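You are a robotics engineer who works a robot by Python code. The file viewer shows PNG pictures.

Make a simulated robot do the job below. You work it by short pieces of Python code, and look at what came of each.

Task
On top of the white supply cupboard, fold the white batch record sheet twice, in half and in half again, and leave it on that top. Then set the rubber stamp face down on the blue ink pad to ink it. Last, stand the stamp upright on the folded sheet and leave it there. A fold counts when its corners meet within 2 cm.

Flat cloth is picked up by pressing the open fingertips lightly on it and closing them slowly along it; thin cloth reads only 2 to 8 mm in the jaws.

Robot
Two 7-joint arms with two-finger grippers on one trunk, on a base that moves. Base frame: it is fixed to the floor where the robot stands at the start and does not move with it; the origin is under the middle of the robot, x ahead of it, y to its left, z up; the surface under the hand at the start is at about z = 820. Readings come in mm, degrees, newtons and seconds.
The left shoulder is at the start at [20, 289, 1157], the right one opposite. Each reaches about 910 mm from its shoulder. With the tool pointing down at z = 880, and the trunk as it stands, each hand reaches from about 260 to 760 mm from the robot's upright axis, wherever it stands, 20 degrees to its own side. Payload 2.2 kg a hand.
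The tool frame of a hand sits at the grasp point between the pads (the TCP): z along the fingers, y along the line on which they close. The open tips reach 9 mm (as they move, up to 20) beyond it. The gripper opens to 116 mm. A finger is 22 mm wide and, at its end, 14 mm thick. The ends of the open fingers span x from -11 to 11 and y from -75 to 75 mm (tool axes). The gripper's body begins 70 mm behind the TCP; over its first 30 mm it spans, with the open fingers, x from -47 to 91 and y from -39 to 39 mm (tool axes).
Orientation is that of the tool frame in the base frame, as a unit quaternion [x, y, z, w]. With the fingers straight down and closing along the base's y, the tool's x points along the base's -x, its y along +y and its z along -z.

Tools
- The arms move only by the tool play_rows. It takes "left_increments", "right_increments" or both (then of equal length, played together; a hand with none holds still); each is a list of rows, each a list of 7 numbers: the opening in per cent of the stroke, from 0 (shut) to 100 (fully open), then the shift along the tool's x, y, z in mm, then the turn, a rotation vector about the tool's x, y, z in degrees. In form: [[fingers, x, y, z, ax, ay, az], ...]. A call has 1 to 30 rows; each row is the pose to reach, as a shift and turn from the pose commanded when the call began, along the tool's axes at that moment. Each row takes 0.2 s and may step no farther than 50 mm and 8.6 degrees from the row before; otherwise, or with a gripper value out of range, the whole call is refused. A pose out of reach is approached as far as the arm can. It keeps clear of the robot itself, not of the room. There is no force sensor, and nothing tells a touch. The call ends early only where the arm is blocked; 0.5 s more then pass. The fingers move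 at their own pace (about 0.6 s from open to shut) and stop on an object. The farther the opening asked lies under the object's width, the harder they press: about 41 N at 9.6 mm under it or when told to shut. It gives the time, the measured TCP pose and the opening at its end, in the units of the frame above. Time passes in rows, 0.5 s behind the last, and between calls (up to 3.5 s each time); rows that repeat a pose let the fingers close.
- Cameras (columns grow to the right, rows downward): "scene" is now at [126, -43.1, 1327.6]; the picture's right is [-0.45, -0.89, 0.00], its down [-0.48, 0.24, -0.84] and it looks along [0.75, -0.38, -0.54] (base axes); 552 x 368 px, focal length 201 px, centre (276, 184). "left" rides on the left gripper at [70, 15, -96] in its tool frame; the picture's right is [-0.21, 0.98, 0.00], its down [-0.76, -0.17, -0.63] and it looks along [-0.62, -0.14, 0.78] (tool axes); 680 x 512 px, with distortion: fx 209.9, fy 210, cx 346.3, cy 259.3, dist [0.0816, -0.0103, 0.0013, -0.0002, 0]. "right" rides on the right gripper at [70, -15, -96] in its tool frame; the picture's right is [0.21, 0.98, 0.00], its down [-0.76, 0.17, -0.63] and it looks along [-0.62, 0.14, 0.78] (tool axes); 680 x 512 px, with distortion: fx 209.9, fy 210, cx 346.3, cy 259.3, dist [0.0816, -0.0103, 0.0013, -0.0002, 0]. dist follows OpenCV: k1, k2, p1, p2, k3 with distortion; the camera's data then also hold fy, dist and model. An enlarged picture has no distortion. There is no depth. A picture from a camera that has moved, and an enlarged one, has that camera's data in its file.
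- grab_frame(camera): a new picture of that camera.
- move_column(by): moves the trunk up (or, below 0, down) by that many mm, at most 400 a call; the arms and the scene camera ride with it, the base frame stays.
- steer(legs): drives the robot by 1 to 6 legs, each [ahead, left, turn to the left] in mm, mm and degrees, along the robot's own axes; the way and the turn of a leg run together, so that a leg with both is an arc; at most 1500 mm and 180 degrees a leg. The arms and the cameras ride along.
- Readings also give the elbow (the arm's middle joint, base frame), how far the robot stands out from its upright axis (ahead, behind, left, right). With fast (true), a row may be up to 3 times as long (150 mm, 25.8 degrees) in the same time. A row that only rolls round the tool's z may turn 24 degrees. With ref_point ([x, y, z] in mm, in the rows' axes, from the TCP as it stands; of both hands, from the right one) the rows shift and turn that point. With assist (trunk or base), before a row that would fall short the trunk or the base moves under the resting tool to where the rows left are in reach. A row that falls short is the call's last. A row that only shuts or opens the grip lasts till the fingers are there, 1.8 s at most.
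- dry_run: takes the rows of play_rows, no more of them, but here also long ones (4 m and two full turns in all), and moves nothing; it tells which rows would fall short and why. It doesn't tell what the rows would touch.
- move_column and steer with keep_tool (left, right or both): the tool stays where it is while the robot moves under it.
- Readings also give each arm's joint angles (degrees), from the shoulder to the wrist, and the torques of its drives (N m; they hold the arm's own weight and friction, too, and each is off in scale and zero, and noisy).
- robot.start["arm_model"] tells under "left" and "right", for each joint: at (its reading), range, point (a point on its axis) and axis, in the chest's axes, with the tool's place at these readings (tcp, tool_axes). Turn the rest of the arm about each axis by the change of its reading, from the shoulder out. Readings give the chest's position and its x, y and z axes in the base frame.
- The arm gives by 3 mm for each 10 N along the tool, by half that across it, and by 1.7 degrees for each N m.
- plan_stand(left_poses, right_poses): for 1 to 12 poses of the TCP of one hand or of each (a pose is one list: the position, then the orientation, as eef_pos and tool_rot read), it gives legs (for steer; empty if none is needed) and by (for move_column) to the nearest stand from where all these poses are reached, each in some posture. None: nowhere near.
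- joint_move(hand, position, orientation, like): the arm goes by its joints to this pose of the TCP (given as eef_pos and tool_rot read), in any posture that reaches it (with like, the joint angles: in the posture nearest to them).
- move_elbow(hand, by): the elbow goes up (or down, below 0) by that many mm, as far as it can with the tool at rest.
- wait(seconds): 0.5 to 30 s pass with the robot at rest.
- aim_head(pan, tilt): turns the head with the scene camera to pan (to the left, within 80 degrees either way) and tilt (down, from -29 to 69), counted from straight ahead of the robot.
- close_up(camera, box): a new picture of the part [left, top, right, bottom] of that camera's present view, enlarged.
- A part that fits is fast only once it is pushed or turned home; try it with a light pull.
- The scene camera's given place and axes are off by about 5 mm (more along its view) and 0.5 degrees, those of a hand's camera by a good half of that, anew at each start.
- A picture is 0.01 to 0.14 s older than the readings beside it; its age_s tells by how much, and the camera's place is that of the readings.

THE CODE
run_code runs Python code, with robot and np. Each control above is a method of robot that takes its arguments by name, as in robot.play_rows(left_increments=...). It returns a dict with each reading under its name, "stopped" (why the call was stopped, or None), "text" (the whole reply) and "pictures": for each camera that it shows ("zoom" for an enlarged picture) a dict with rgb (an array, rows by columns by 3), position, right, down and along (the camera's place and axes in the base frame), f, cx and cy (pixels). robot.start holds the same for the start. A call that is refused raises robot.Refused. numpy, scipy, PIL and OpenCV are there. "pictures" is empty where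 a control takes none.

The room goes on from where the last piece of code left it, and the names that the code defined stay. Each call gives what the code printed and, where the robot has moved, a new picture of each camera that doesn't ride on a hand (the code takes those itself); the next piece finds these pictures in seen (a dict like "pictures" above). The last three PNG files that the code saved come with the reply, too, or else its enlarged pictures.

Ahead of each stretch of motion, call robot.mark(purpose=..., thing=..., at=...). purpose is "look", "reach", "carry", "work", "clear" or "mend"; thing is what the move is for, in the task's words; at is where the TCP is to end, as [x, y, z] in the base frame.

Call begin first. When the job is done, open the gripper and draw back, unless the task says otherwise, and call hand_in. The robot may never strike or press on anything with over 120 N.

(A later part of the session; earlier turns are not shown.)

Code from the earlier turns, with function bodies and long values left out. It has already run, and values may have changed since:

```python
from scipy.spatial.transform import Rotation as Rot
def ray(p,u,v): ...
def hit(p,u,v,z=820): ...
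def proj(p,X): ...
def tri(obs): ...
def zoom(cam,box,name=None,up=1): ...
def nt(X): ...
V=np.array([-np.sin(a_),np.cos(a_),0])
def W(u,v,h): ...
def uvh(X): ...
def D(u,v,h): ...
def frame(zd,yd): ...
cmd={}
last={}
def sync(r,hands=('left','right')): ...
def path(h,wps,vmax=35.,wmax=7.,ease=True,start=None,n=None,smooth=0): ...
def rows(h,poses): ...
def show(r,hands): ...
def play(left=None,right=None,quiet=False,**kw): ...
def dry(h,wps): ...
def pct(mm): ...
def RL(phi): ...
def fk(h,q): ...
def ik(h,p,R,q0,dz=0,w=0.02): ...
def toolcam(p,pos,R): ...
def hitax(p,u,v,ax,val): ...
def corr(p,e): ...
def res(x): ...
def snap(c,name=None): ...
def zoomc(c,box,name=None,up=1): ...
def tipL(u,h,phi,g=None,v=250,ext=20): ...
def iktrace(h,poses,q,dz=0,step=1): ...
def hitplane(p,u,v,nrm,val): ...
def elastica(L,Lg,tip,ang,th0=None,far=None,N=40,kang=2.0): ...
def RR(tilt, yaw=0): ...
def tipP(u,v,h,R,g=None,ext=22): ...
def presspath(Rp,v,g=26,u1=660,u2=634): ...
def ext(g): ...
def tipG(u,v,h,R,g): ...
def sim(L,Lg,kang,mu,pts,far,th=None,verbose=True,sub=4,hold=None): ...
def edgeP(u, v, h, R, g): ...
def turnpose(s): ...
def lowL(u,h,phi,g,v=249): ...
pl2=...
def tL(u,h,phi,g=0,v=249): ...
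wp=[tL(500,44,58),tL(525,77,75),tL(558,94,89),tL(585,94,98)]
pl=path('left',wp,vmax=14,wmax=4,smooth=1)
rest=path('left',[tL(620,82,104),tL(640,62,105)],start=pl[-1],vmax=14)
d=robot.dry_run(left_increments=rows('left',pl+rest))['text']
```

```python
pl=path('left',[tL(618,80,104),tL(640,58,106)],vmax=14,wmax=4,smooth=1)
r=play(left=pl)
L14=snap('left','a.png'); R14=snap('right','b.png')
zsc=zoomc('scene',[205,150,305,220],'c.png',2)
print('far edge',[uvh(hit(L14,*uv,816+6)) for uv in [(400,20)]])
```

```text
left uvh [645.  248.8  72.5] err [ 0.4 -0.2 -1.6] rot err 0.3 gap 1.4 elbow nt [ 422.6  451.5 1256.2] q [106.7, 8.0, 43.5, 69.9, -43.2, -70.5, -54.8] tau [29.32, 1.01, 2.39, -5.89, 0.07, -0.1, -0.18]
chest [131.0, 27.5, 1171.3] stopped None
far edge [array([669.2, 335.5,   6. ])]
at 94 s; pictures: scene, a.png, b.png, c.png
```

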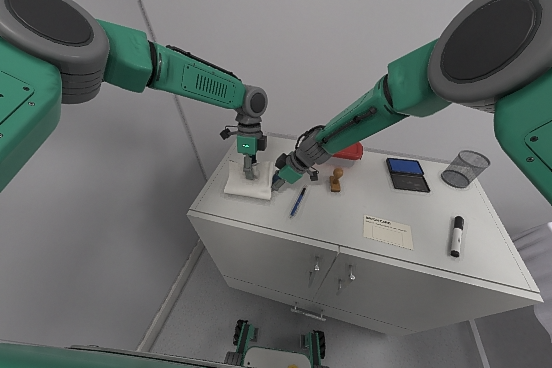

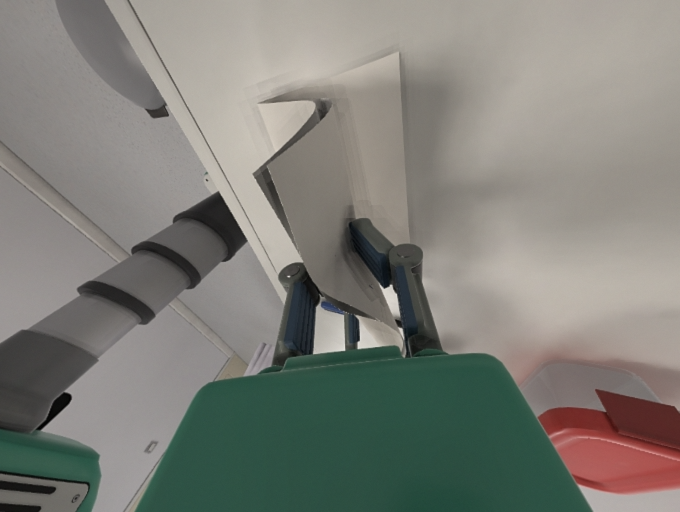

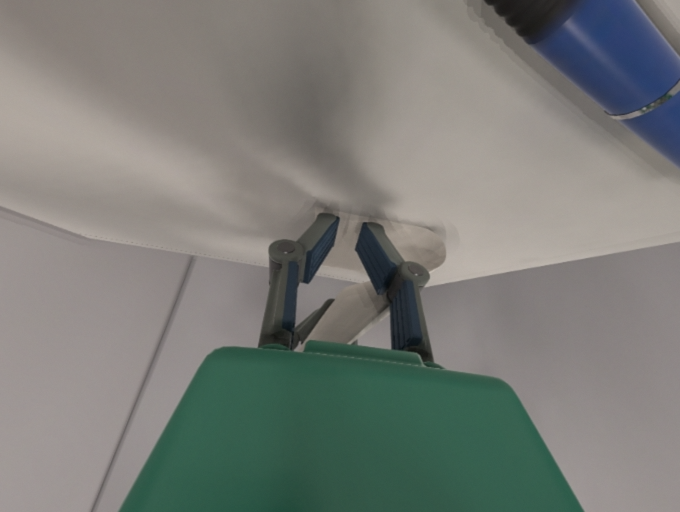

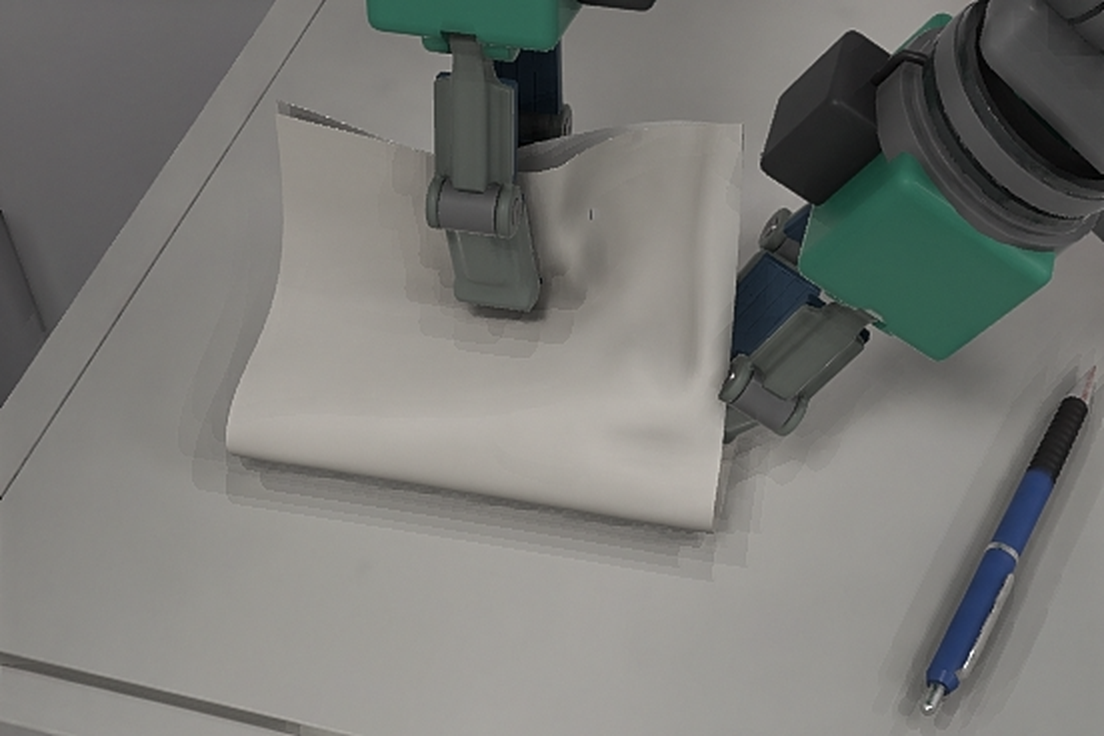

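```python
p0,R0_,g0=cmd['right']
pr=path('right',[(p0+D(0,-1,6),None,None),(p0+D(0,-24,18),None,None)],n=3,ease=False)
pr+=path('right',[edgeP(600,140,55,RR(30,55),12),edgeP(545,200,55,RR(25,8),12)],start=pr[-1],vmax=22,wmax=7,smooth=1)
pl=[tL(642,58,108),tL(644,57,110),tL(646,55,112)]
pl+=path('left',[tL(650,40,116),tL(652,28,118)],start=pl[-1],n=7)
d=robot.dry_run(left_increments=rows('left',pl+[pl[-1]]*(len(pr)-len(pl))),right_increments=rows('right',pr))['text']; print(len(pr),d)
if 'every row' in d:
    r=play(left=pl,right=pr)
    L15=snap('left','a.png'); R15=snap('right','b.png')
    zsc=zoomc('scene',[205,150,305,220],'c.png',2)
```

```text
17 every row is in reach
left uvh [660.1 248.3  42. ] err [ 0.2 -0.7 -0.8] rot err 0.6 gap 1.1 elbow nt [ 438.3  409.9 1180.5] q [95.0, 1.1, 44.1, 45.8, -38.0, -87.7, -64.8] tau [31.25, 0.61, 1.24, -5.66, 0.19, -0.55, -0.27]
right uvh [547.7 199.   77.6] err [ 0.7 -1.3  1. ] rot err 0.2 gap 12.8 elbow nt [ 462.2  -37.  1301.1] q [115.1, -14.9, 53.1, 96.6, -96.0, -52.1, 110.6] tau [19.64, 5.85, 6.46, -4.56, -0.35, 0.13, 0.04]
chest [129.5, 28.2, 1169.4] stopped None
at 98 s; pictures: scene, a.png, b.png, c.png
```

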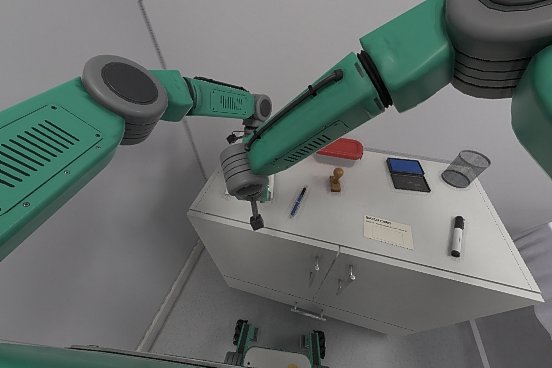

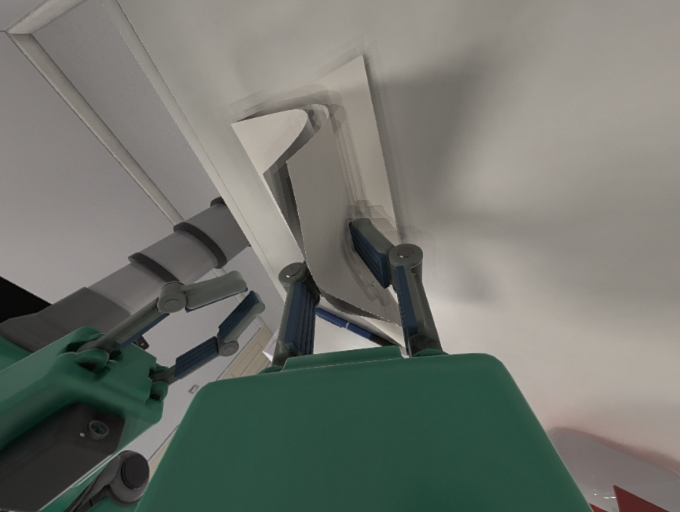

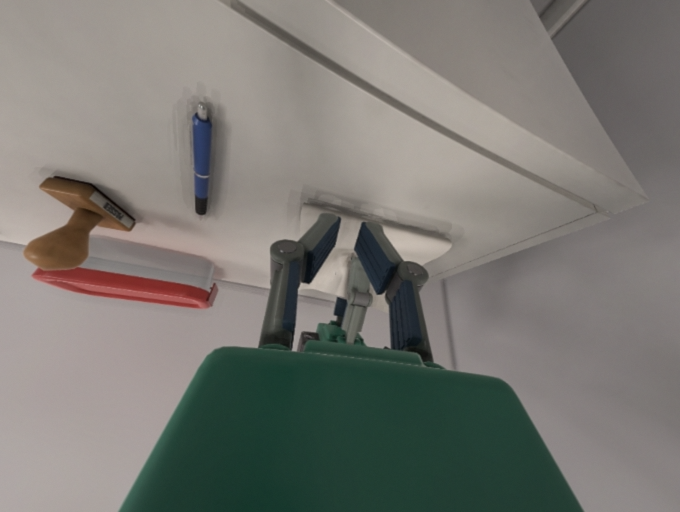

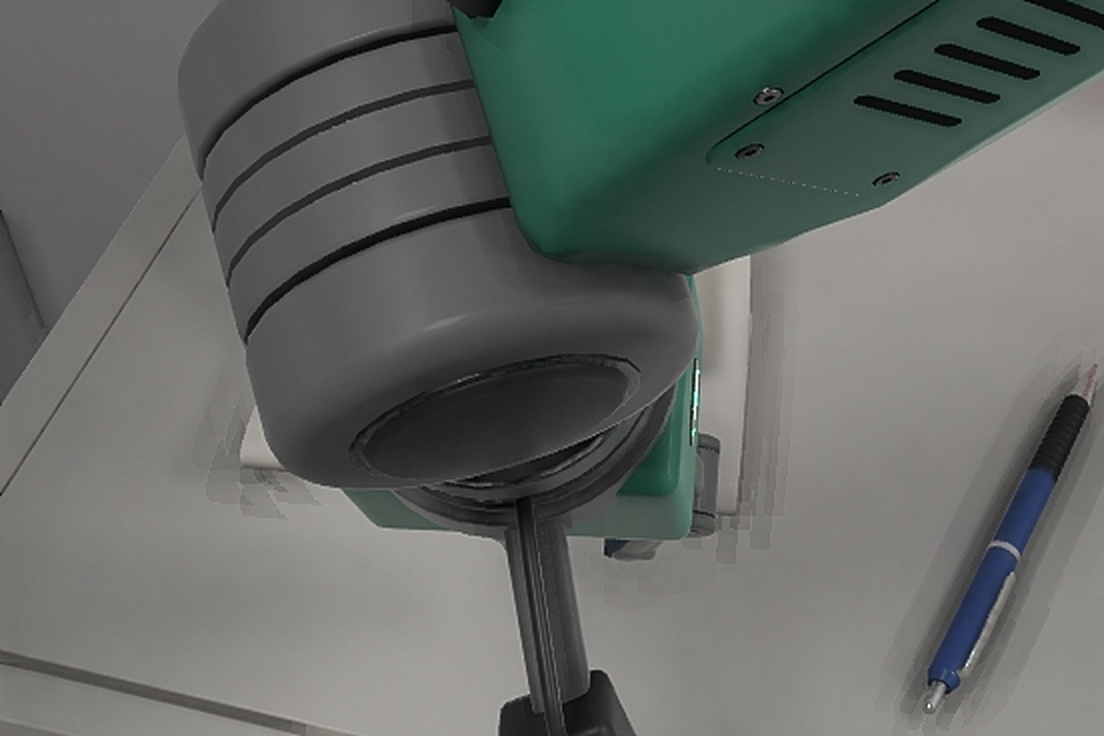

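```python
za=zoomc('left',[215,40,425,240],'a.png')
zb=zoomc('left',[285,200,445,360],'b.png')
zr=zoomc('right',[280,185,480,335],'c.png')
print('far edge',[uvh(hit(L15,*uv,816+6)) for uv in [(362,55),(381,140),(398,230)]])
print('nose',[uvh(hit(R15,*uv,816+10)) for uv in [(302,205),(452,243)]],uvh(tri([(R15,452,243),(L15,231,124),(zsc,240/2,466/2)])[0]))
```

```text
far edge [array([666.2, 328.2,   6. ]), array([671.2, 297.6,   6. ]), array([676.9, 244.8,   6. ])]
nose [array([606.5, 170.8,  10. ]), array([598.3, 329.4,  10. ])] [584.5 317.2  18.8]
at 98 s; pictures: a.png, b.png, c.png
```

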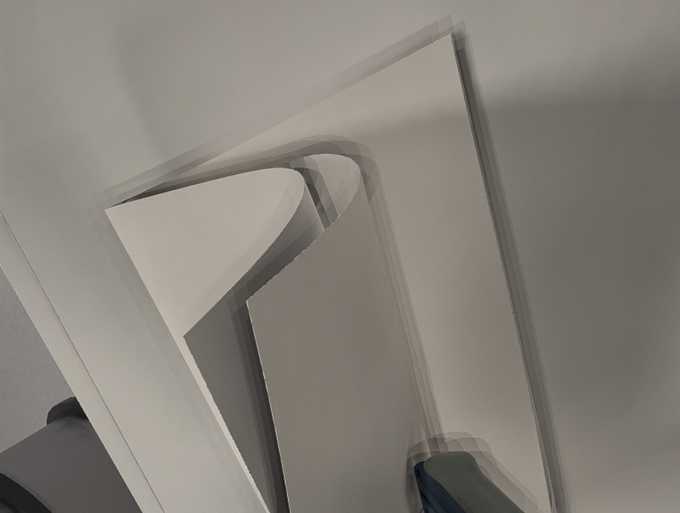

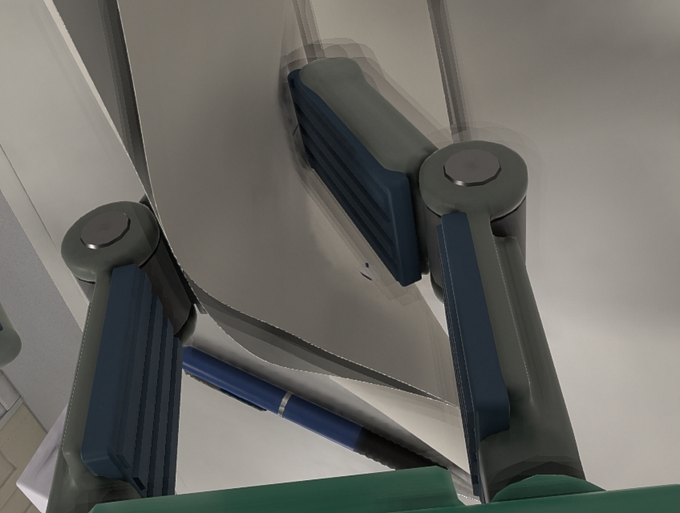

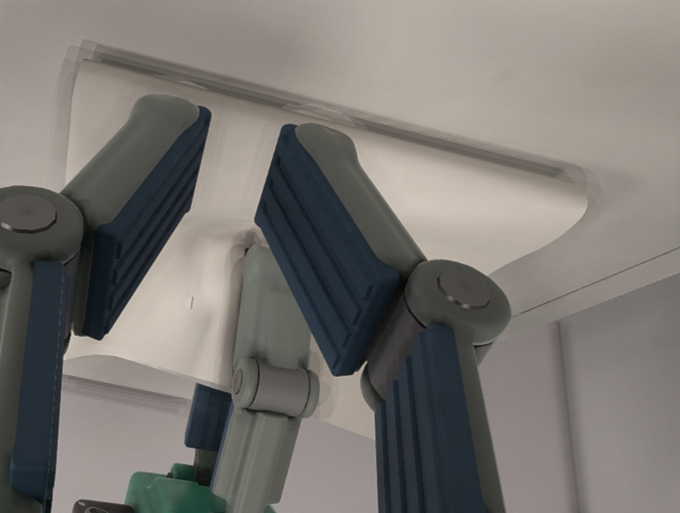

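```python
def tr(p,pts,v): return np.array([uvh(hitplane(p,*uv,V,v)) for uv in pts])
outer=[(106,209),(170,190),(230,174),(275,168),(300,176),(304,200),(285,235),(240,280),(184,337)]
inner=[(300,156),(335,154),(357,168),(358,195),(325,232),(290,265),(247,300)]
for v in (316,320,324):
    o=tr(za,outer,v); i_=tr(za,inner,v)
    print(v,'outer len',np.linalg.norm(np.diff(o,axis=0),axis=1).sum(),'\n',o[:,[0,2]].round().tolist(),'\n',i_[:,[0,2]].round().tolist(),'corner',tr(za,[(451,34)],v))
r=last['r']; pL=np.array(r['left_eef_pos']); RLm=Rot.from_quat(r['left_tool_rot'])
tcb=toolcam(zb,pL,RLm)
for uv in [(150,195),(195,285),(290,340),(400,385)]:
    print(uv,[hitax(tcb,*uv,0,x_) for x_ in (11,0,-11,-40)])
for a,b in [((100,355),(330,372)),((70,358),(455,405)),((225,388),(230,325))]:
    X,e=tri([(zr,*a),(zb,*b)]); print(uvh(X),e,RLm.inv().apply(X-pL))
zs3=zoomc('scene',[262,160,292,205],'a.png',2)
zr2=zoomc('right',[285,245,385,320],'b.png')
```

```text
316 outer len 199.86193715665897 
 [[554.0, -5.0], [566.0, -18.0], [585.0, -23.0], [614.0, -7.0], [644.0, 24.0], [666.0, 53.0], [678.0, 73.0], [684.0, 86.0], [689.0, 96.0]] 
 [[607.0, -27.0], [631.0, -6.0], [660.0, 31.0], [677.0, 57.0], [684.0, 74.0], [687.0, 84.0], [689.0, 91.0]] corner [[803.  316.  311.4]]
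320 outer len 95.96558617955503 
 [[638.0, 59.0], [644.0, 53.0], [653.0, 50.0], [667.0, 58.0], [682.0, 73.0], [692.0, 87.0], [698.0, 96.0], [701.0, 103.0], [703.0, 108.0]] 
 [[664.0, 49.0], [676.0, 59.0], [689.0, 76.0], [697.0, 89.0], [701.0, 97.0], [702.0, 102.0], [703.0, 105.0]] corner [[758.1 320.  211. ]]
324 outer len 7.930764797549033 
 [[723.0, 123.0], [723.0, 124.0], [722.0, 124.0], [721.0, 123.0], [720.0, 122.0], [719.0, 121.0], [718.0, 120.0], [718.0, 120.0], [718.0, 119.0]] 
 [[721.0, 124.0], [720.0, 123.0], [719.0, 122.0], [718.0, 121.0], [718.0, 120.0], [718.0, 120.0], [718.0, 119.0]] corner [[713.3 324.  110.6]]
(150, 195) [array([ 11. , -21.2, -10.1]), array([  0. , -27.3,   4.5]), array([-11. , -33.5,  19.1]), array([-40. , -49.8,  57.6])]
(195, 285) [array([ 11. , -11.4, -31.5]), array([  0. , -15.9, -20.6]), array([-11. , -20.4,  -9.7]), array([-40. , -32.3,  19. ])]
(290, 340) [array([ 11. ,   1.5, -42.9]), array([  0. ,  -0.7, -34. ]), array([-11. ,  -3. , -25.1]), array([-40. ,  -9. ,  -1.5])]
(400, 385) [array([ 11. ,  13.5, -50.9]), array([  0. ,  13.3, -43.4]), array([-11. ,  13.1, -35.9]), array([-40. ,  12.6, -16. ])]
[667.4 203.2  59.4] [9.2, 9.2] [-45.3  -1.6 -18.4]
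[690.7 195.9  54.7] [9.5, 9.5] [-52.6  21.3 -25. ]
[661.4 239.5  70.1] [2.6, 2.6] [ -9.1 -11.9 -25.4]
at 98 s; pictures: a.png, b.png
```

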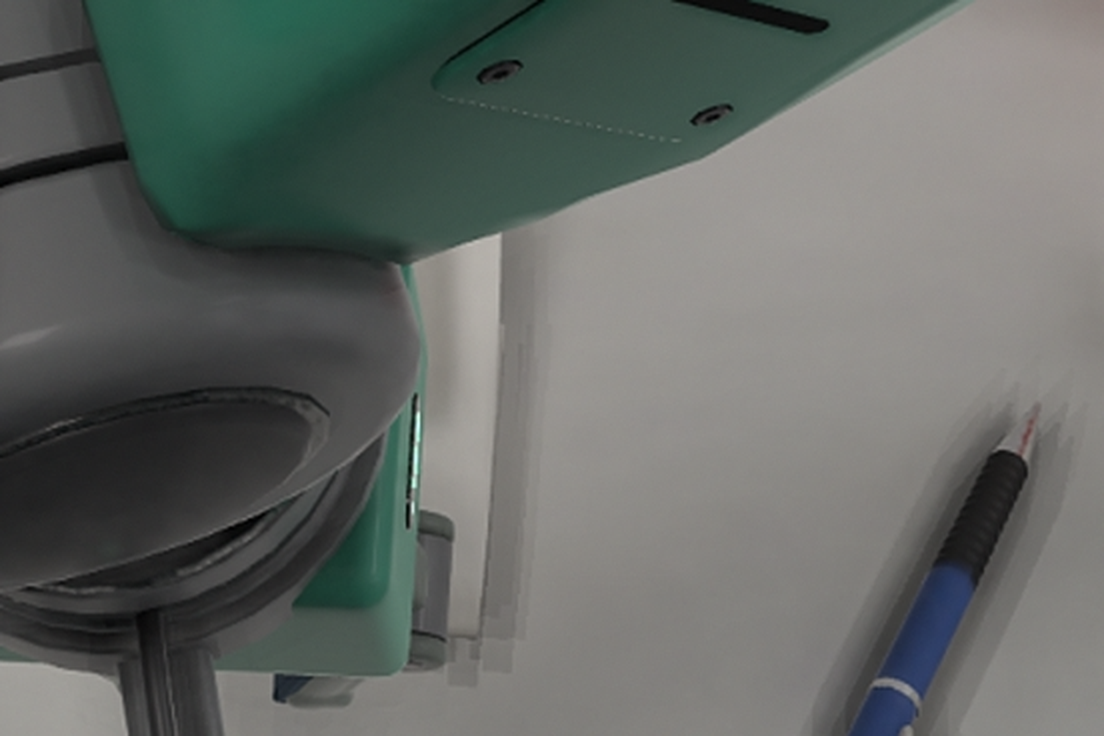

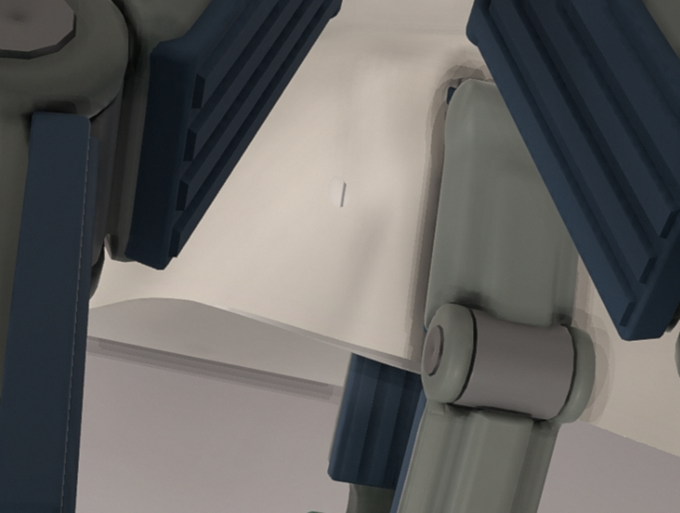

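```python
pl=path('left',[tL(640,28,118),tL(631,20,118)],n=5)
pr=path('right',[edgeP(535,240,62,RR(25,0),12)],n=5)
d=robot.dry_run(left_increments=rows('left',pl),right_increments=rows('right',pr))['text']; print(len(pr),d)
if 'every row' in d:
    r=play(left=pl,right=pr)
    L16=snap('left','a.png'); R16=snap('right','b.png')
    zsc=zoomc('scene',[205,150,305,220],'c.png',2)
```

```text
5 every row is in reach
left uvh [637.6 247.5  34.4] err [-1.2 -1.5 -0.4] rot err 0.6 gap 1.1 elbow nt [ 438.3  424.6 1195.8] q [97.1, 3.6, 43.7, 54.9, -38.4, -82.8, -61.5] tau [29.28, 0.34, 2.15, -5.78, 0.3, -0.84, -0.34]
right uvh [537.8 239.7  84.4] err [ 0.8 -0.3  0.8] rot err 0.5 gap 12.8 elbow nt [ 463.2  -16.5 1265.7] q [109.0, -18.3, 60.1, 88.1, -95.1, -63.9, 112.7] tau [20.11, 5.29, 7.0, -3.63, -0.56, 0.11, 0.16]
chest [130.9, 29.1, 1169.0] stopped None
at 99 s; pictures: scene, a.png, b.png, c.png
```

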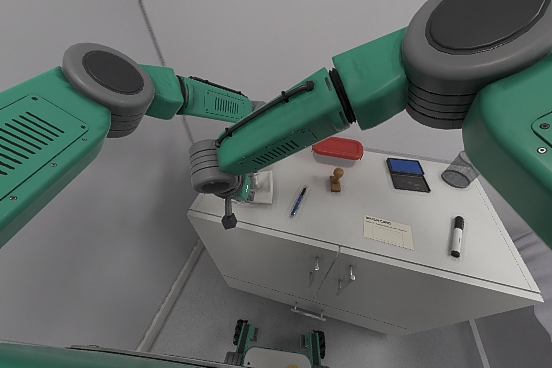

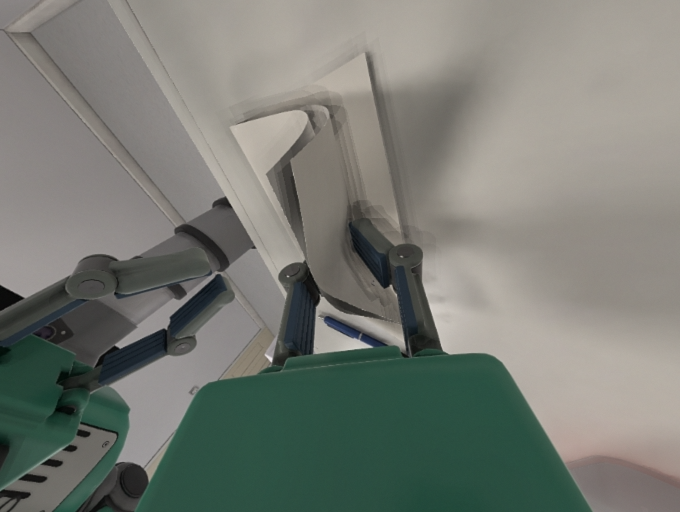

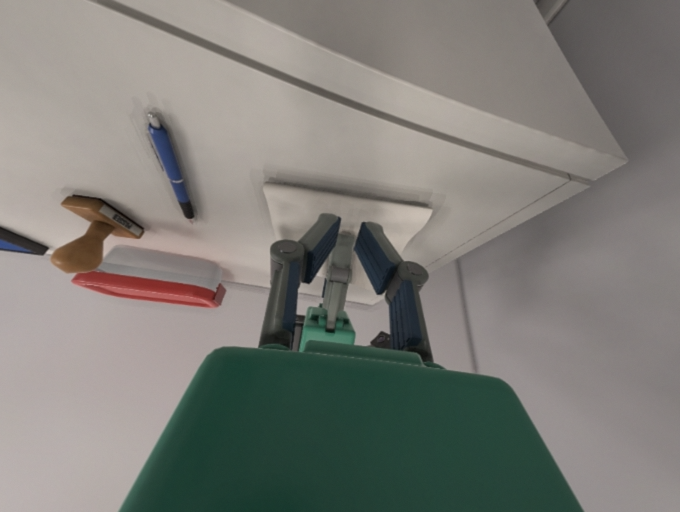

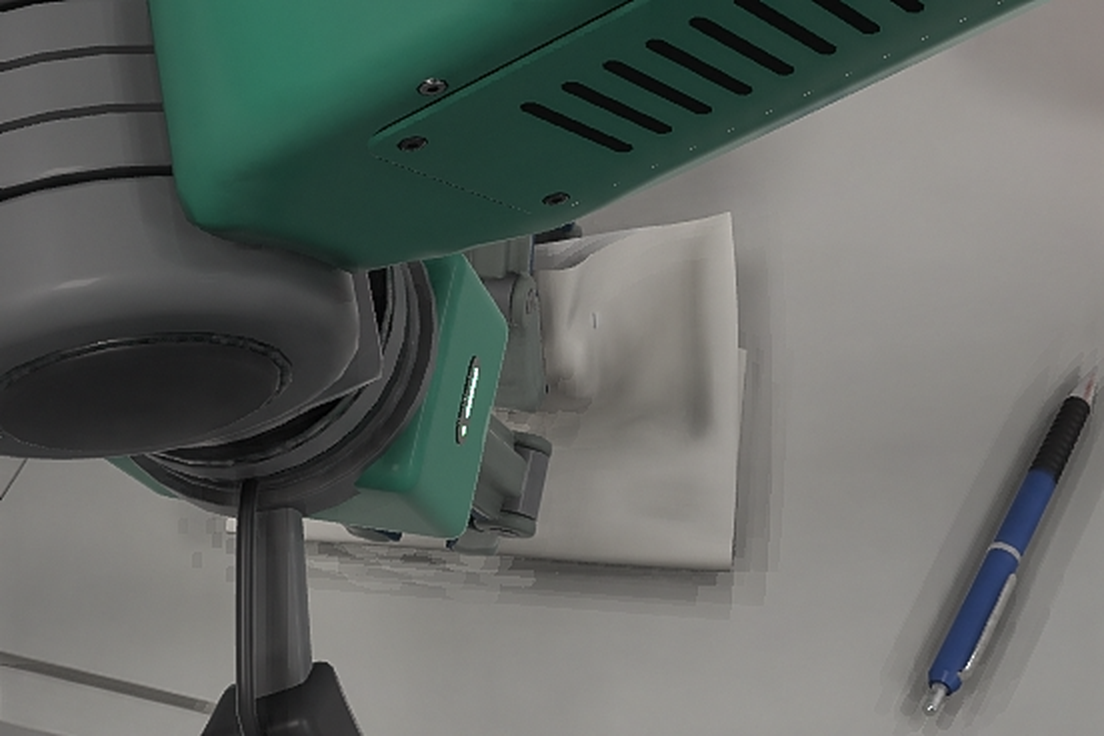

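```python
bR=uvh(hit(zsc,746/2,350/2,816+4)); print('bottom far right',bR)
bL=uvh(hit(L16,364,52,816+7)); print('bottom far left',bL,[uvh(hit(L16,*uv,816+6)) for uv in [(384,140),(400,225)]])
X,e=tri([(zsc,731/2,569/2),(R16,264,183)]); nR=uvh(X); print('nose R',nR,e)
X,e=tri([(zsc,227/2,522/2),(R16,432,209),(L16,229,127)]); nL=uvh(X); print('nose L',nL,e)
print('lens',np.linalg.norm(bR-nR),np.linalg.norm(bL-nL))
for v in (172,178,184): 
    t_=uvh(hitplane(zsc,730/2,212/2,V,v)); print('top right',t_,np.linalg.norm(t_-nR))
za=zoomc('left',[215,40,425,240],'a.png')
zr=zoomc('right',[245,165,455,325],'b.png')
zs3=zoomc('scene',[252,165,282,210],'c.png',2)
```

```text
bottom far right [669.7 182.7   4. ]
bottom far left [649.7 327.2   7. ] [array([654.4, 298.1,   6. ]), array([659.7, 252.9,   6. ])]
nose R [580.4 169.4  10.6] [1.0, 1.0]
nose L [564.9 315.4  14.2] [0.7, 0.6, 0.2]
lens 90.45755204569393 85.9263005153516
top right [600.2 172.  133.6] 124.59846974176781
top right [627.7 178.  106.3] 107.06851305134364
top right [655.1 184.   79. ] 102.32888699546085
at 99 s; pictures: a.png, b.png, c.png
```

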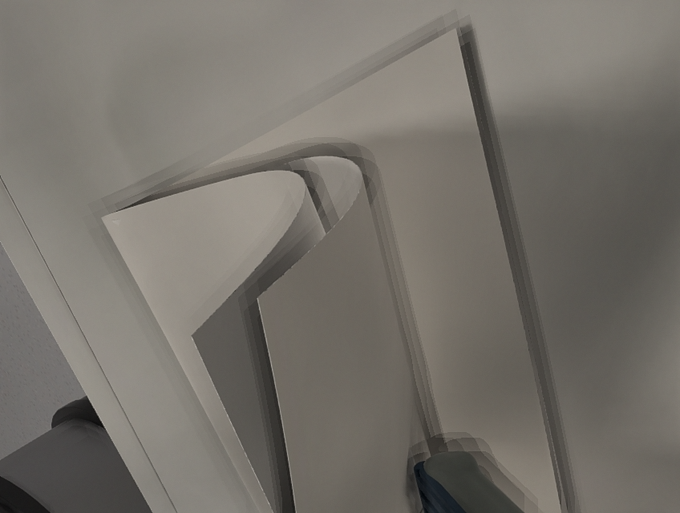

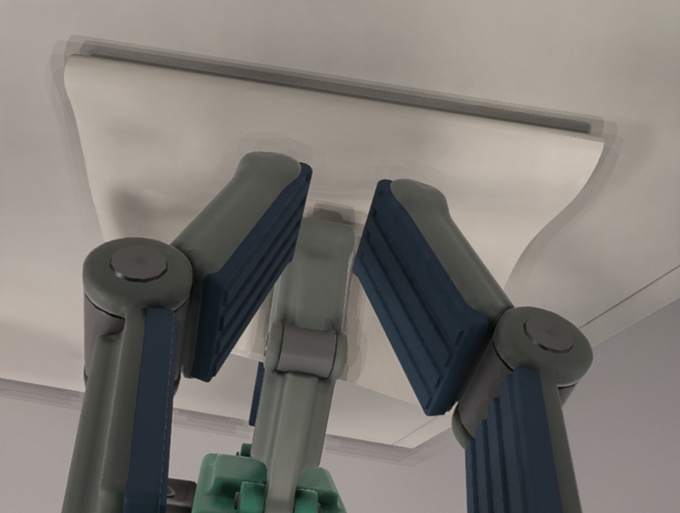

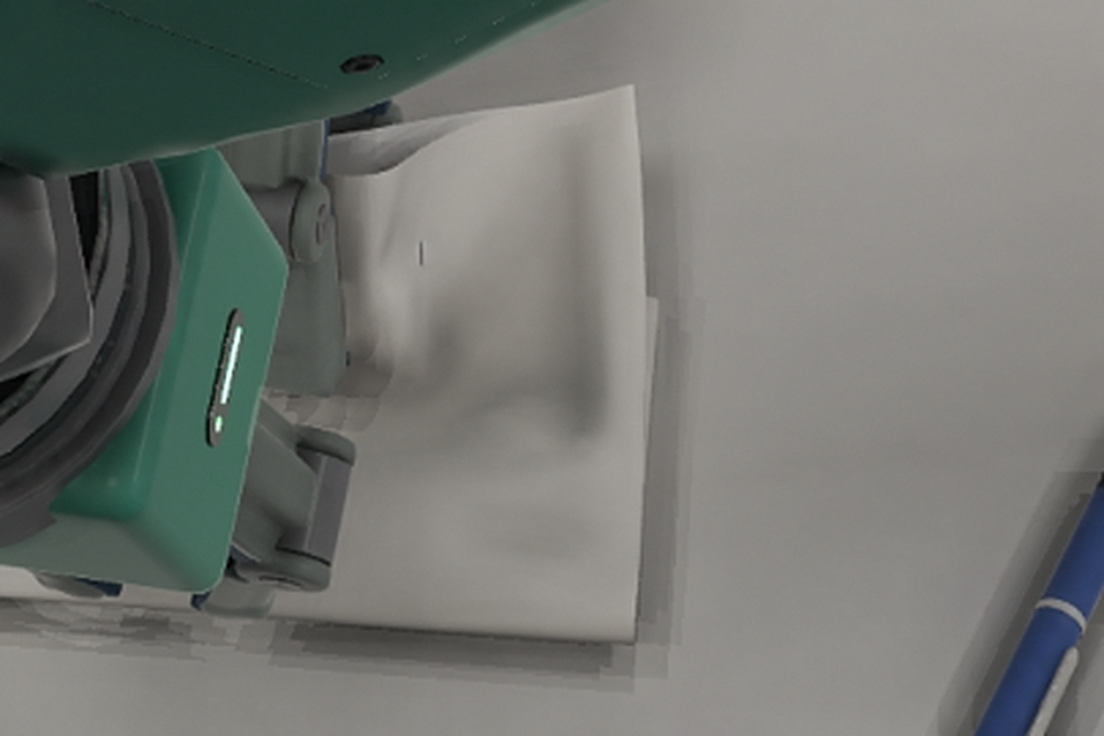

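```python
p0,R0_,_=cmd['left']
pl=[(p0+D(0,0,-5),R0_,0),(p0+D(0,0,-9.5),R0_,0),(p0+D(0,0,-9.5),R0_,0),(p0+D(-1,0,-8),R0_,5),(p0+D(-2,0,-7),R0_,9),(p0+D(-2,0,-7),R0_,9)]
Rq=RR(32,7); c7=np.array([np.cos(np.radians(7)),np.sin(np.radians(7))])
n_mid=(nR+nL)[:2]/2; print(n_mid)
def onS(a,b=0): return n_mid+a*c7+b*np.array([-c7[1],c7[0]])
pr=path('right',[edgeP(*onS(15),45,Rq,58),edgeP(*onS(30),30,Rq,58)],n=8)
prb=path('right',[edgeP(*onS(29),4,Rq,58),edgeP(*onS(6),4,Rq,58)],start=pr[-1],n=10)
N=len(pr+prb)
d=robot.dry_run(left_increments=rows('left',pl+[pl[-1]]*(N-len(pl))),right_increments=rows('right',pr+prb))['text']; print(d)
if 'every row' in d:
    robot.mark(purpose='mend',thing='batch record sheet',at=[float(x) for x in prb[-1][0]])
    r=play(left=pl,right=pr)
    L17=snap('left','a.png'); R17=snap('right','b.png')
    zsc=zoomc('scene',[225,160,295,215],'c.png',2)
```

```text
[572.7 242.4]
every row is in reach
left uvh [636.9 248.1  26.7] err [ 0.  -0.9 -1.1] rot err 0.2 gap 8.2 elbow nt [ 436.5  423.2 1189.2] q [96.3, 3.2, 43.3, 54.3, -38.4, -82.8, -61.7] tau [29.13, 0.06, 1.51, -4.76, 0.0, -0.38, -0.28]
right uvh [601.3 246.1  52.1] err [-0.2  0.2 -0.1] rot err 0.1 gap 65.2 elbow nt [ 478.9  -22.3 1218.4] q [100.8, -16.6, 57.6, 81.0, -109.1, -61.0, 106.2] tau [20.84, 2.49, 7.47, -3.15, -0.6, 0.06, 0.1]
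chest [130.0, 27.5, 1171.2] stopped None
at 102 s; pictures: scene, a.png, b.png, c.png
```

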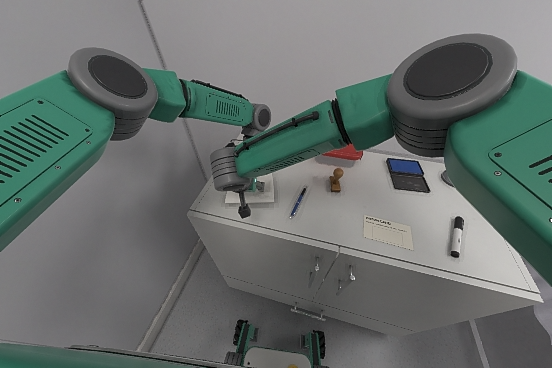

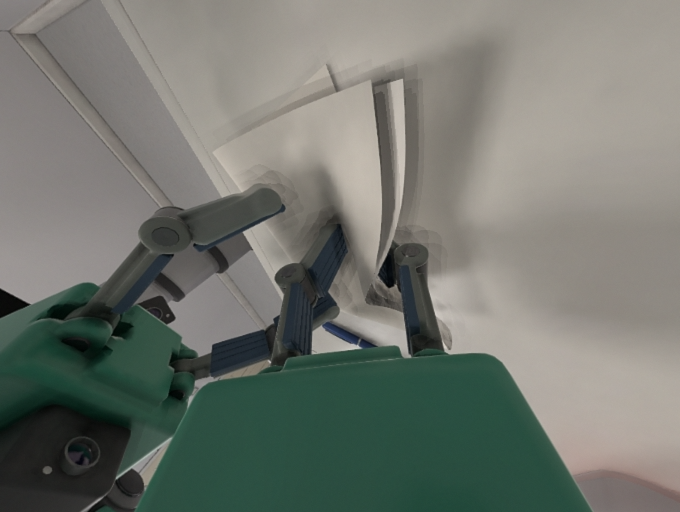

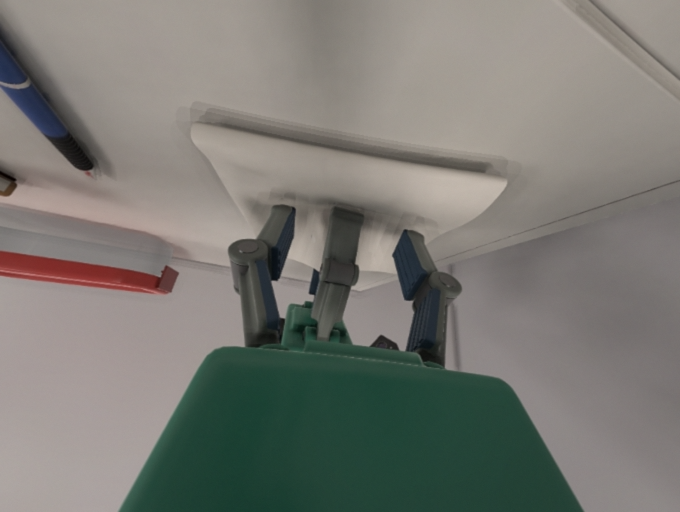

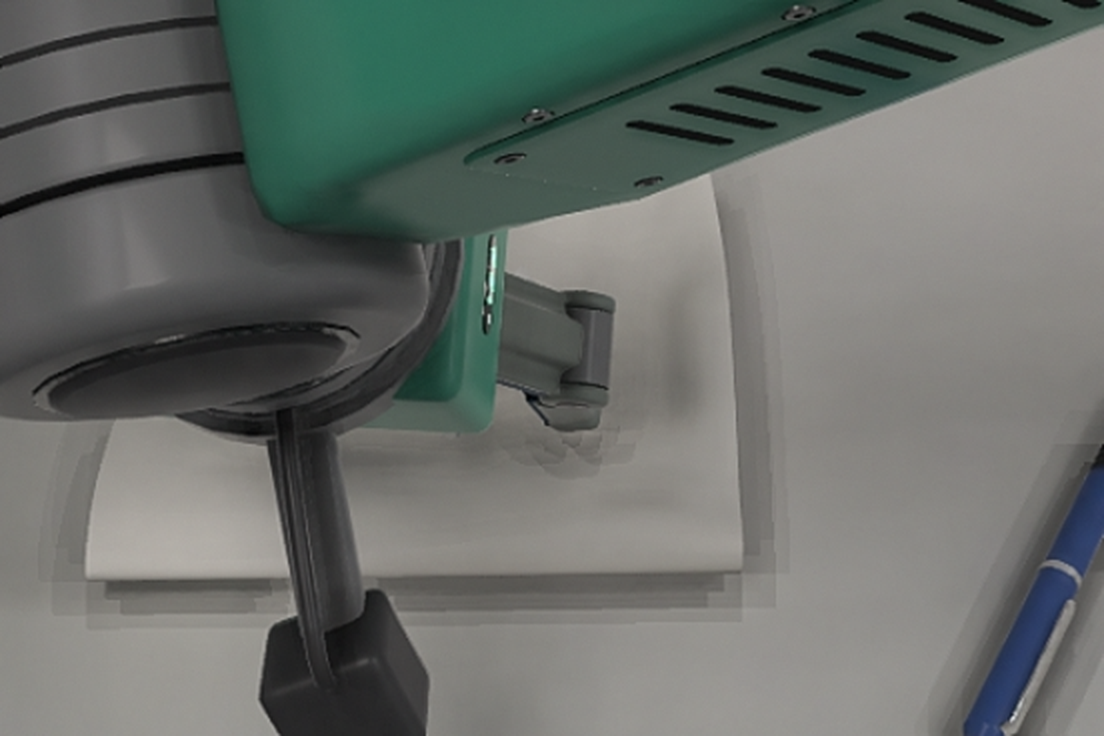

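```python
bL=uvh(hit(L17,326,64,816+6)); print('bottom far left',bL)
X,e=tri([(zsc,742/2,571/2),(R17,193,124)]); nR=uvh(X); print('nose R',nR,e)
X,e=tri([(zsc,86/2,578/2),(R17,508,181),(L17,212,152)]); nL=uvh(X); print('nose L',nL,e)
print('len',np.linalg.norm(bL-nL),'nose yaw',np.degrees(np.arctan2(-(nL-nR)[0],(nL-nR)[1])),'left edge yaw',np.degrees(np.arctan2((bL-nL)[1],(bL-nL)[0])))
za=zoomc('left',[200,40,440,220],'a.png')
zb=zoomc('left',[300,190,480,360],'b.png')
zr=zoomc('right',[200,170,480,330],'c.png')
```

```text
bottom far left [633.6 328.7   6. ]
nose R [587.2 163.8  12.3] [1.2, 1.2]
nose L [552.1 306.8  19.2] [1.2, 1.2, 0.7]
len 85.40451751963842 nose yaw 13.790887404721412 left edge yaw 14.986713487376777
at 102 s; pictures: a.png, b.png, c.png
```

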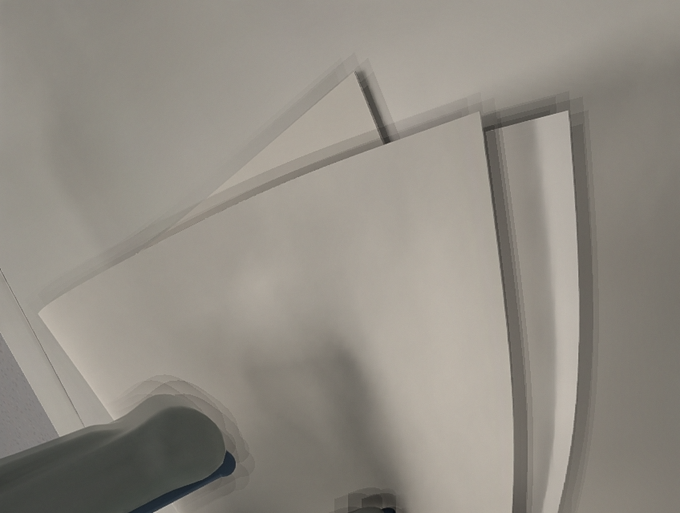

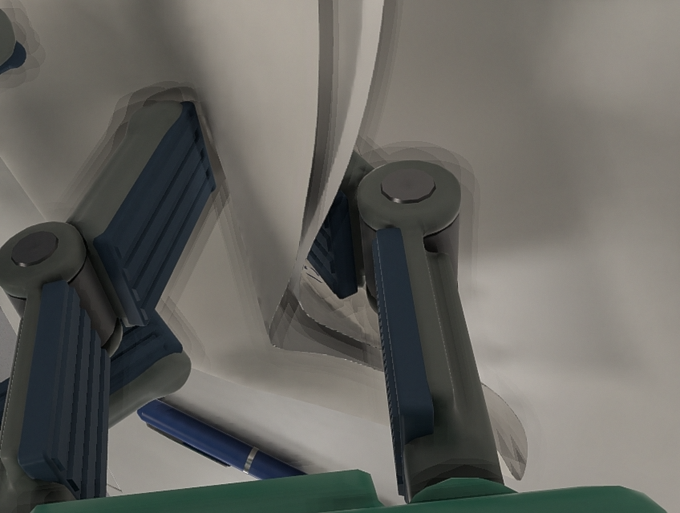

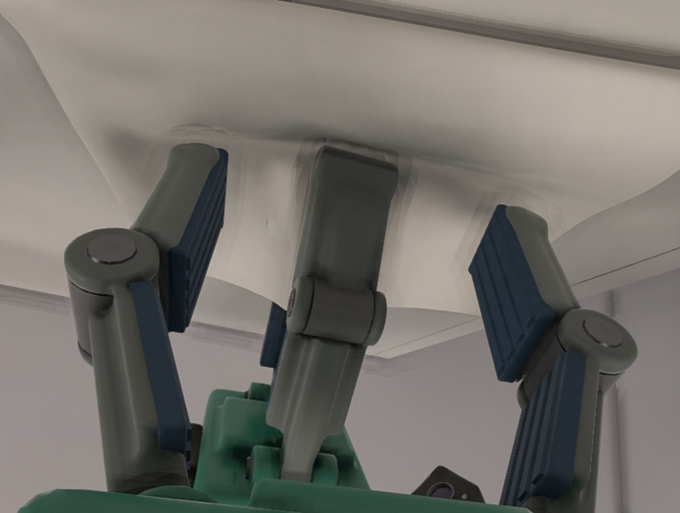

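```python
p0,R0_,g0=cmd['left']
pl=[(p0+D(-1,0,-3),R0_,g0),(p0+D(-1.5,0,-5.5),R0_,g0),(p0+D(-1.5,0,-5.5),R0_,g0)]
yw=14.5; Rq=RR(32,yw); c7=np.array([np.cos(np.radians(yw)),np.sin(np.radians(yw))]); n_mid=(nR+nL)[:2]/2
pr=path('right',[edgeP(*onS(31),27,Rq,58)],n=3)
d=robot.dry_run(left_increments=rows('left',pl),right_increments=rows('right',pr))['text']; print(d)
if 'every row' in d:
    r=play(left=pl,right=pr)
    L18=snap('left','a.png'); R18=snap('right','b.png')
```

```text
every row is in reach
left uvh [635.2 248.4  23.1] err [-0.2 -0.6  0.8] rot err 0.3 gap 9.4 elbow nt [ 439.5  421.1 1189.5] q [96.0, 3.2, 43.1, 54.2, -38.4, -82.2, -61.7] tau [25.5, 0.34, 1.33, -3.47, 0.19, -0.11, -0.25]
right uvh [598.7 243.8  49.3] err [-0.1  0.9  0.1] rot err 0.0 gap 65.7 elbow nt [ 484.9  -37.2 1218.7] q [100.9, -14.3, 57.4, 84.2, -111.9, -57.6, 101.8] tau [21.96, 2.45, 7.58, -2.7, -0.6, 0.23, 0.06]
chest [129.7, 27.2, 1171.4] stopped None
at 103 s; pictures: scene, a.png, b.png
```

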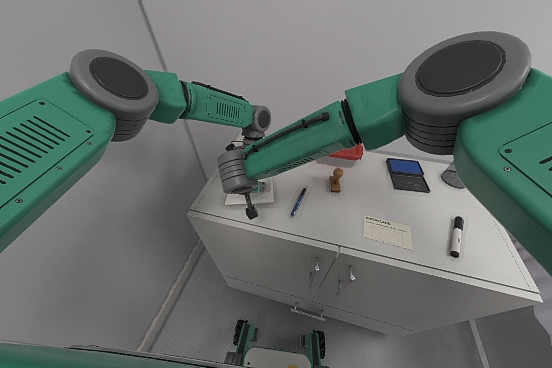

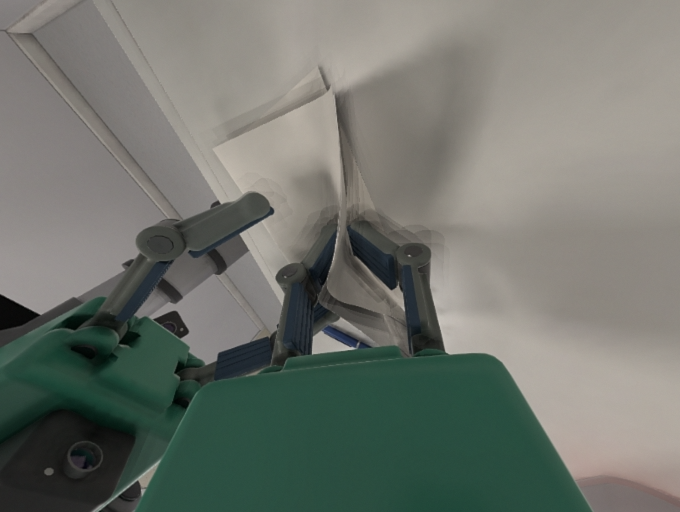

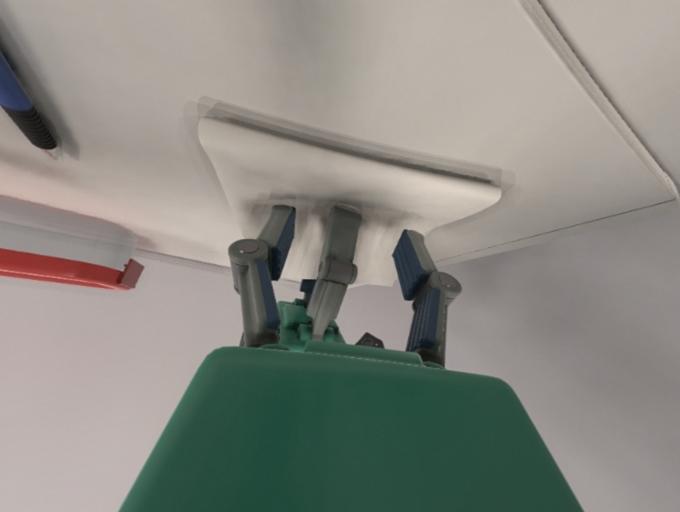

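```python
p0,R0_,g0=cmd['left']
pl=[(p0+D(-2.5,0,1.0),R0_,14.5),(p0+D(-4.9,0,2.4),R0_,20)]
pr=path('right',[edgeP(*onS(30),12,Rq,58),edgeP(*onS(27),4,Rq,58)],n=4)
pr+=path('right',[edgeP(*onS(8),4,RR(32,yw+2),58)],start=pr[-1],n=7)
N=len(pr)
d=robot.dry_run(left_increments=rows('left',pl+[pl[-1]]*(N-len(pl))),right_increments=rows('right',pr))['text']; print(d)
if 'every row' in d:
    r=play(left=pl,right=pr)
    L19=snap('left','a.png'); R19=snap('right','b.png')
    zsc=zoomc('scene',[215,160,295,215],'c.png',2)
```

```text
every row is in reach
left uvh [629.4 248.   24. ] err [-1.1 -1.  -0.7] rot err 0.3 gap 22.4 elbow nt [ 436.   424.6 1193.9] q [96.7, 4.0, 43.0, 56.8, -38.4, -81.2, -60.9] tau [29.01, 0.6, 1.87, -6.82, -0.23, 0.15, -0.37]
right uvh [578.1 237.3  27.4] err [1.6 0.3 1.2] rot err 0.6 gap 65.2 elbow nt [ 486.4  -37.  1216.4] q [100.2, -14.9, 54.9, 87.9, -116.2, -56.6, 106.8] tau [17.55, 1.48, 6.21, 0.07, 0.39, 0.26, 0.14]
chest [129.6, 27.5, 1171.5] stopped None
at 106 s; pictures: scene, a.png, b.png, c.png
```

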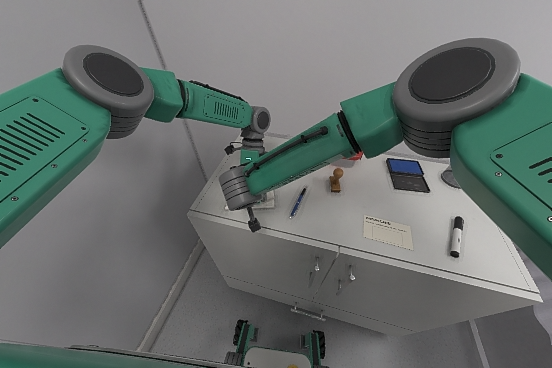

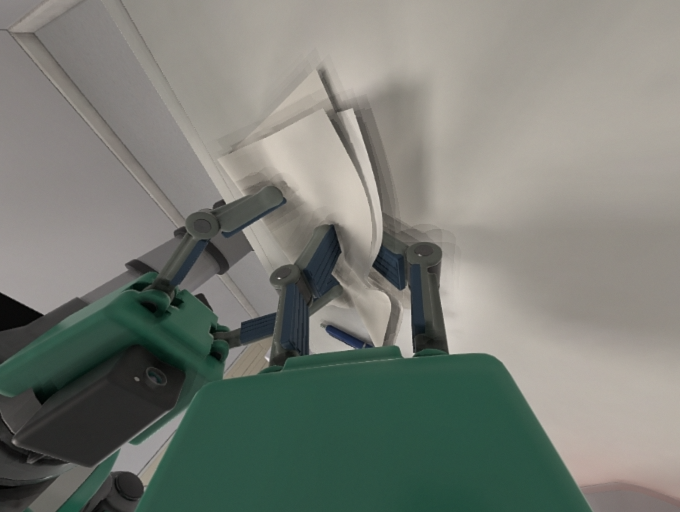

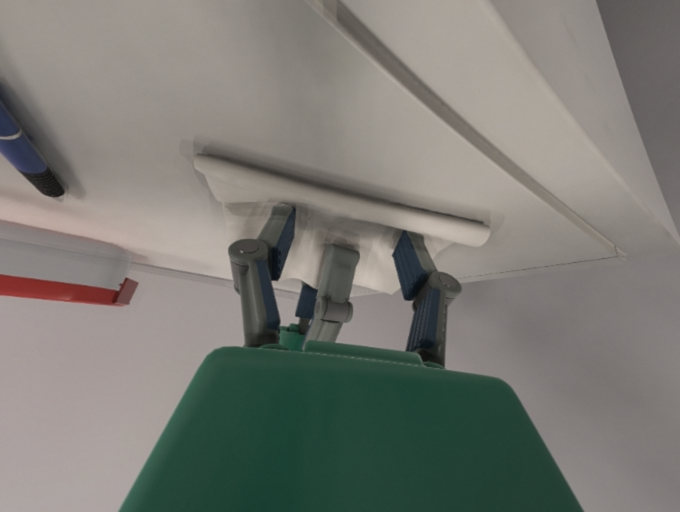

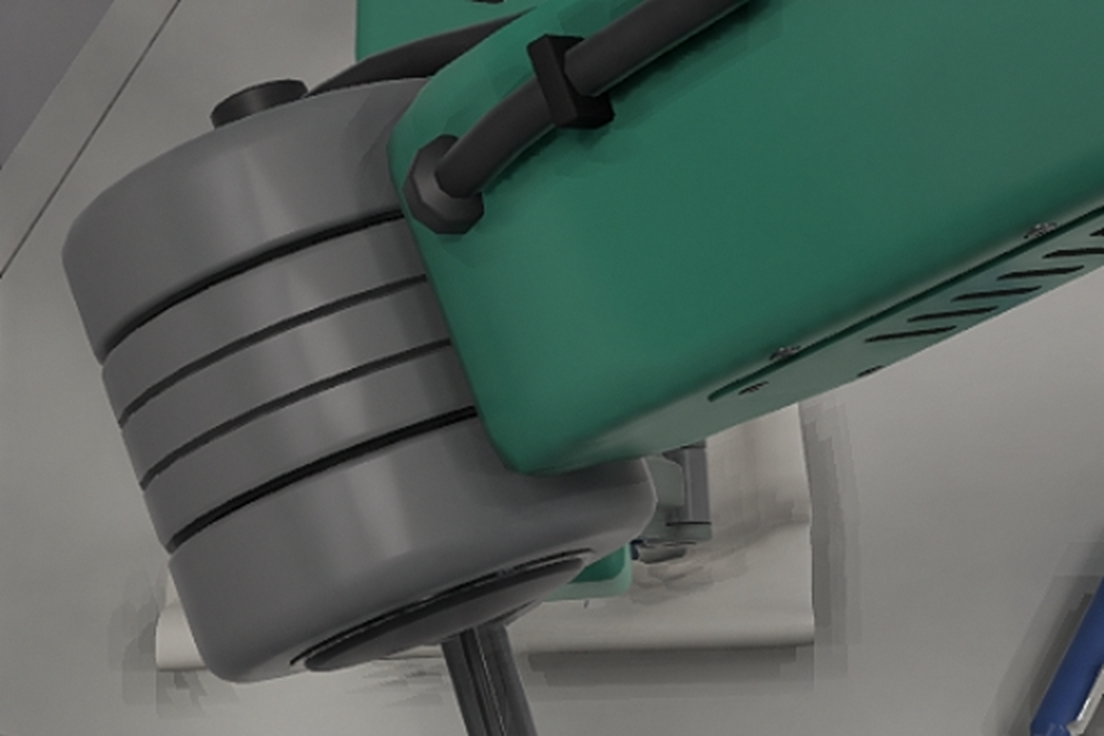

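```python
print('bottom far left',[uvh(hit(L19,318,69,816+h)) for h in (6,12,18)], 'before',uvh(hit(L18,319,67,816+6)))
X,e=tri([(zsc,812/2,640/2),(R19,194,157)]); nR2=uvh(X); print('nose R',nR2,e)
X,e=tri([(zsc,158/2,660/2),(R19,490,229),(L19,219,158)]); nL2=uvh(X); print('nose L',nL2,e)
za=zoomc('left',[200,40,440,220],'a.png')
zb=zoomc('left',[300,190,480,360],'b.png')
zr=zoomc('right',[180,130,500,330],'c.png')
```

```text
bottom far left [array([623.8, 327.1,   6. ]), array([627.8, 326.8,  12. ]), array([631.7, 326.5,  18. ])] before [631.7 327.1   6. ]
nose R [570.2 159.8   9. ] [0.9, 0.9]
nose L [535.9 301.3   9.2] [0.2, 0.5, 0.4]
at 106 s; pictures: a.png, b.png, c.png
```

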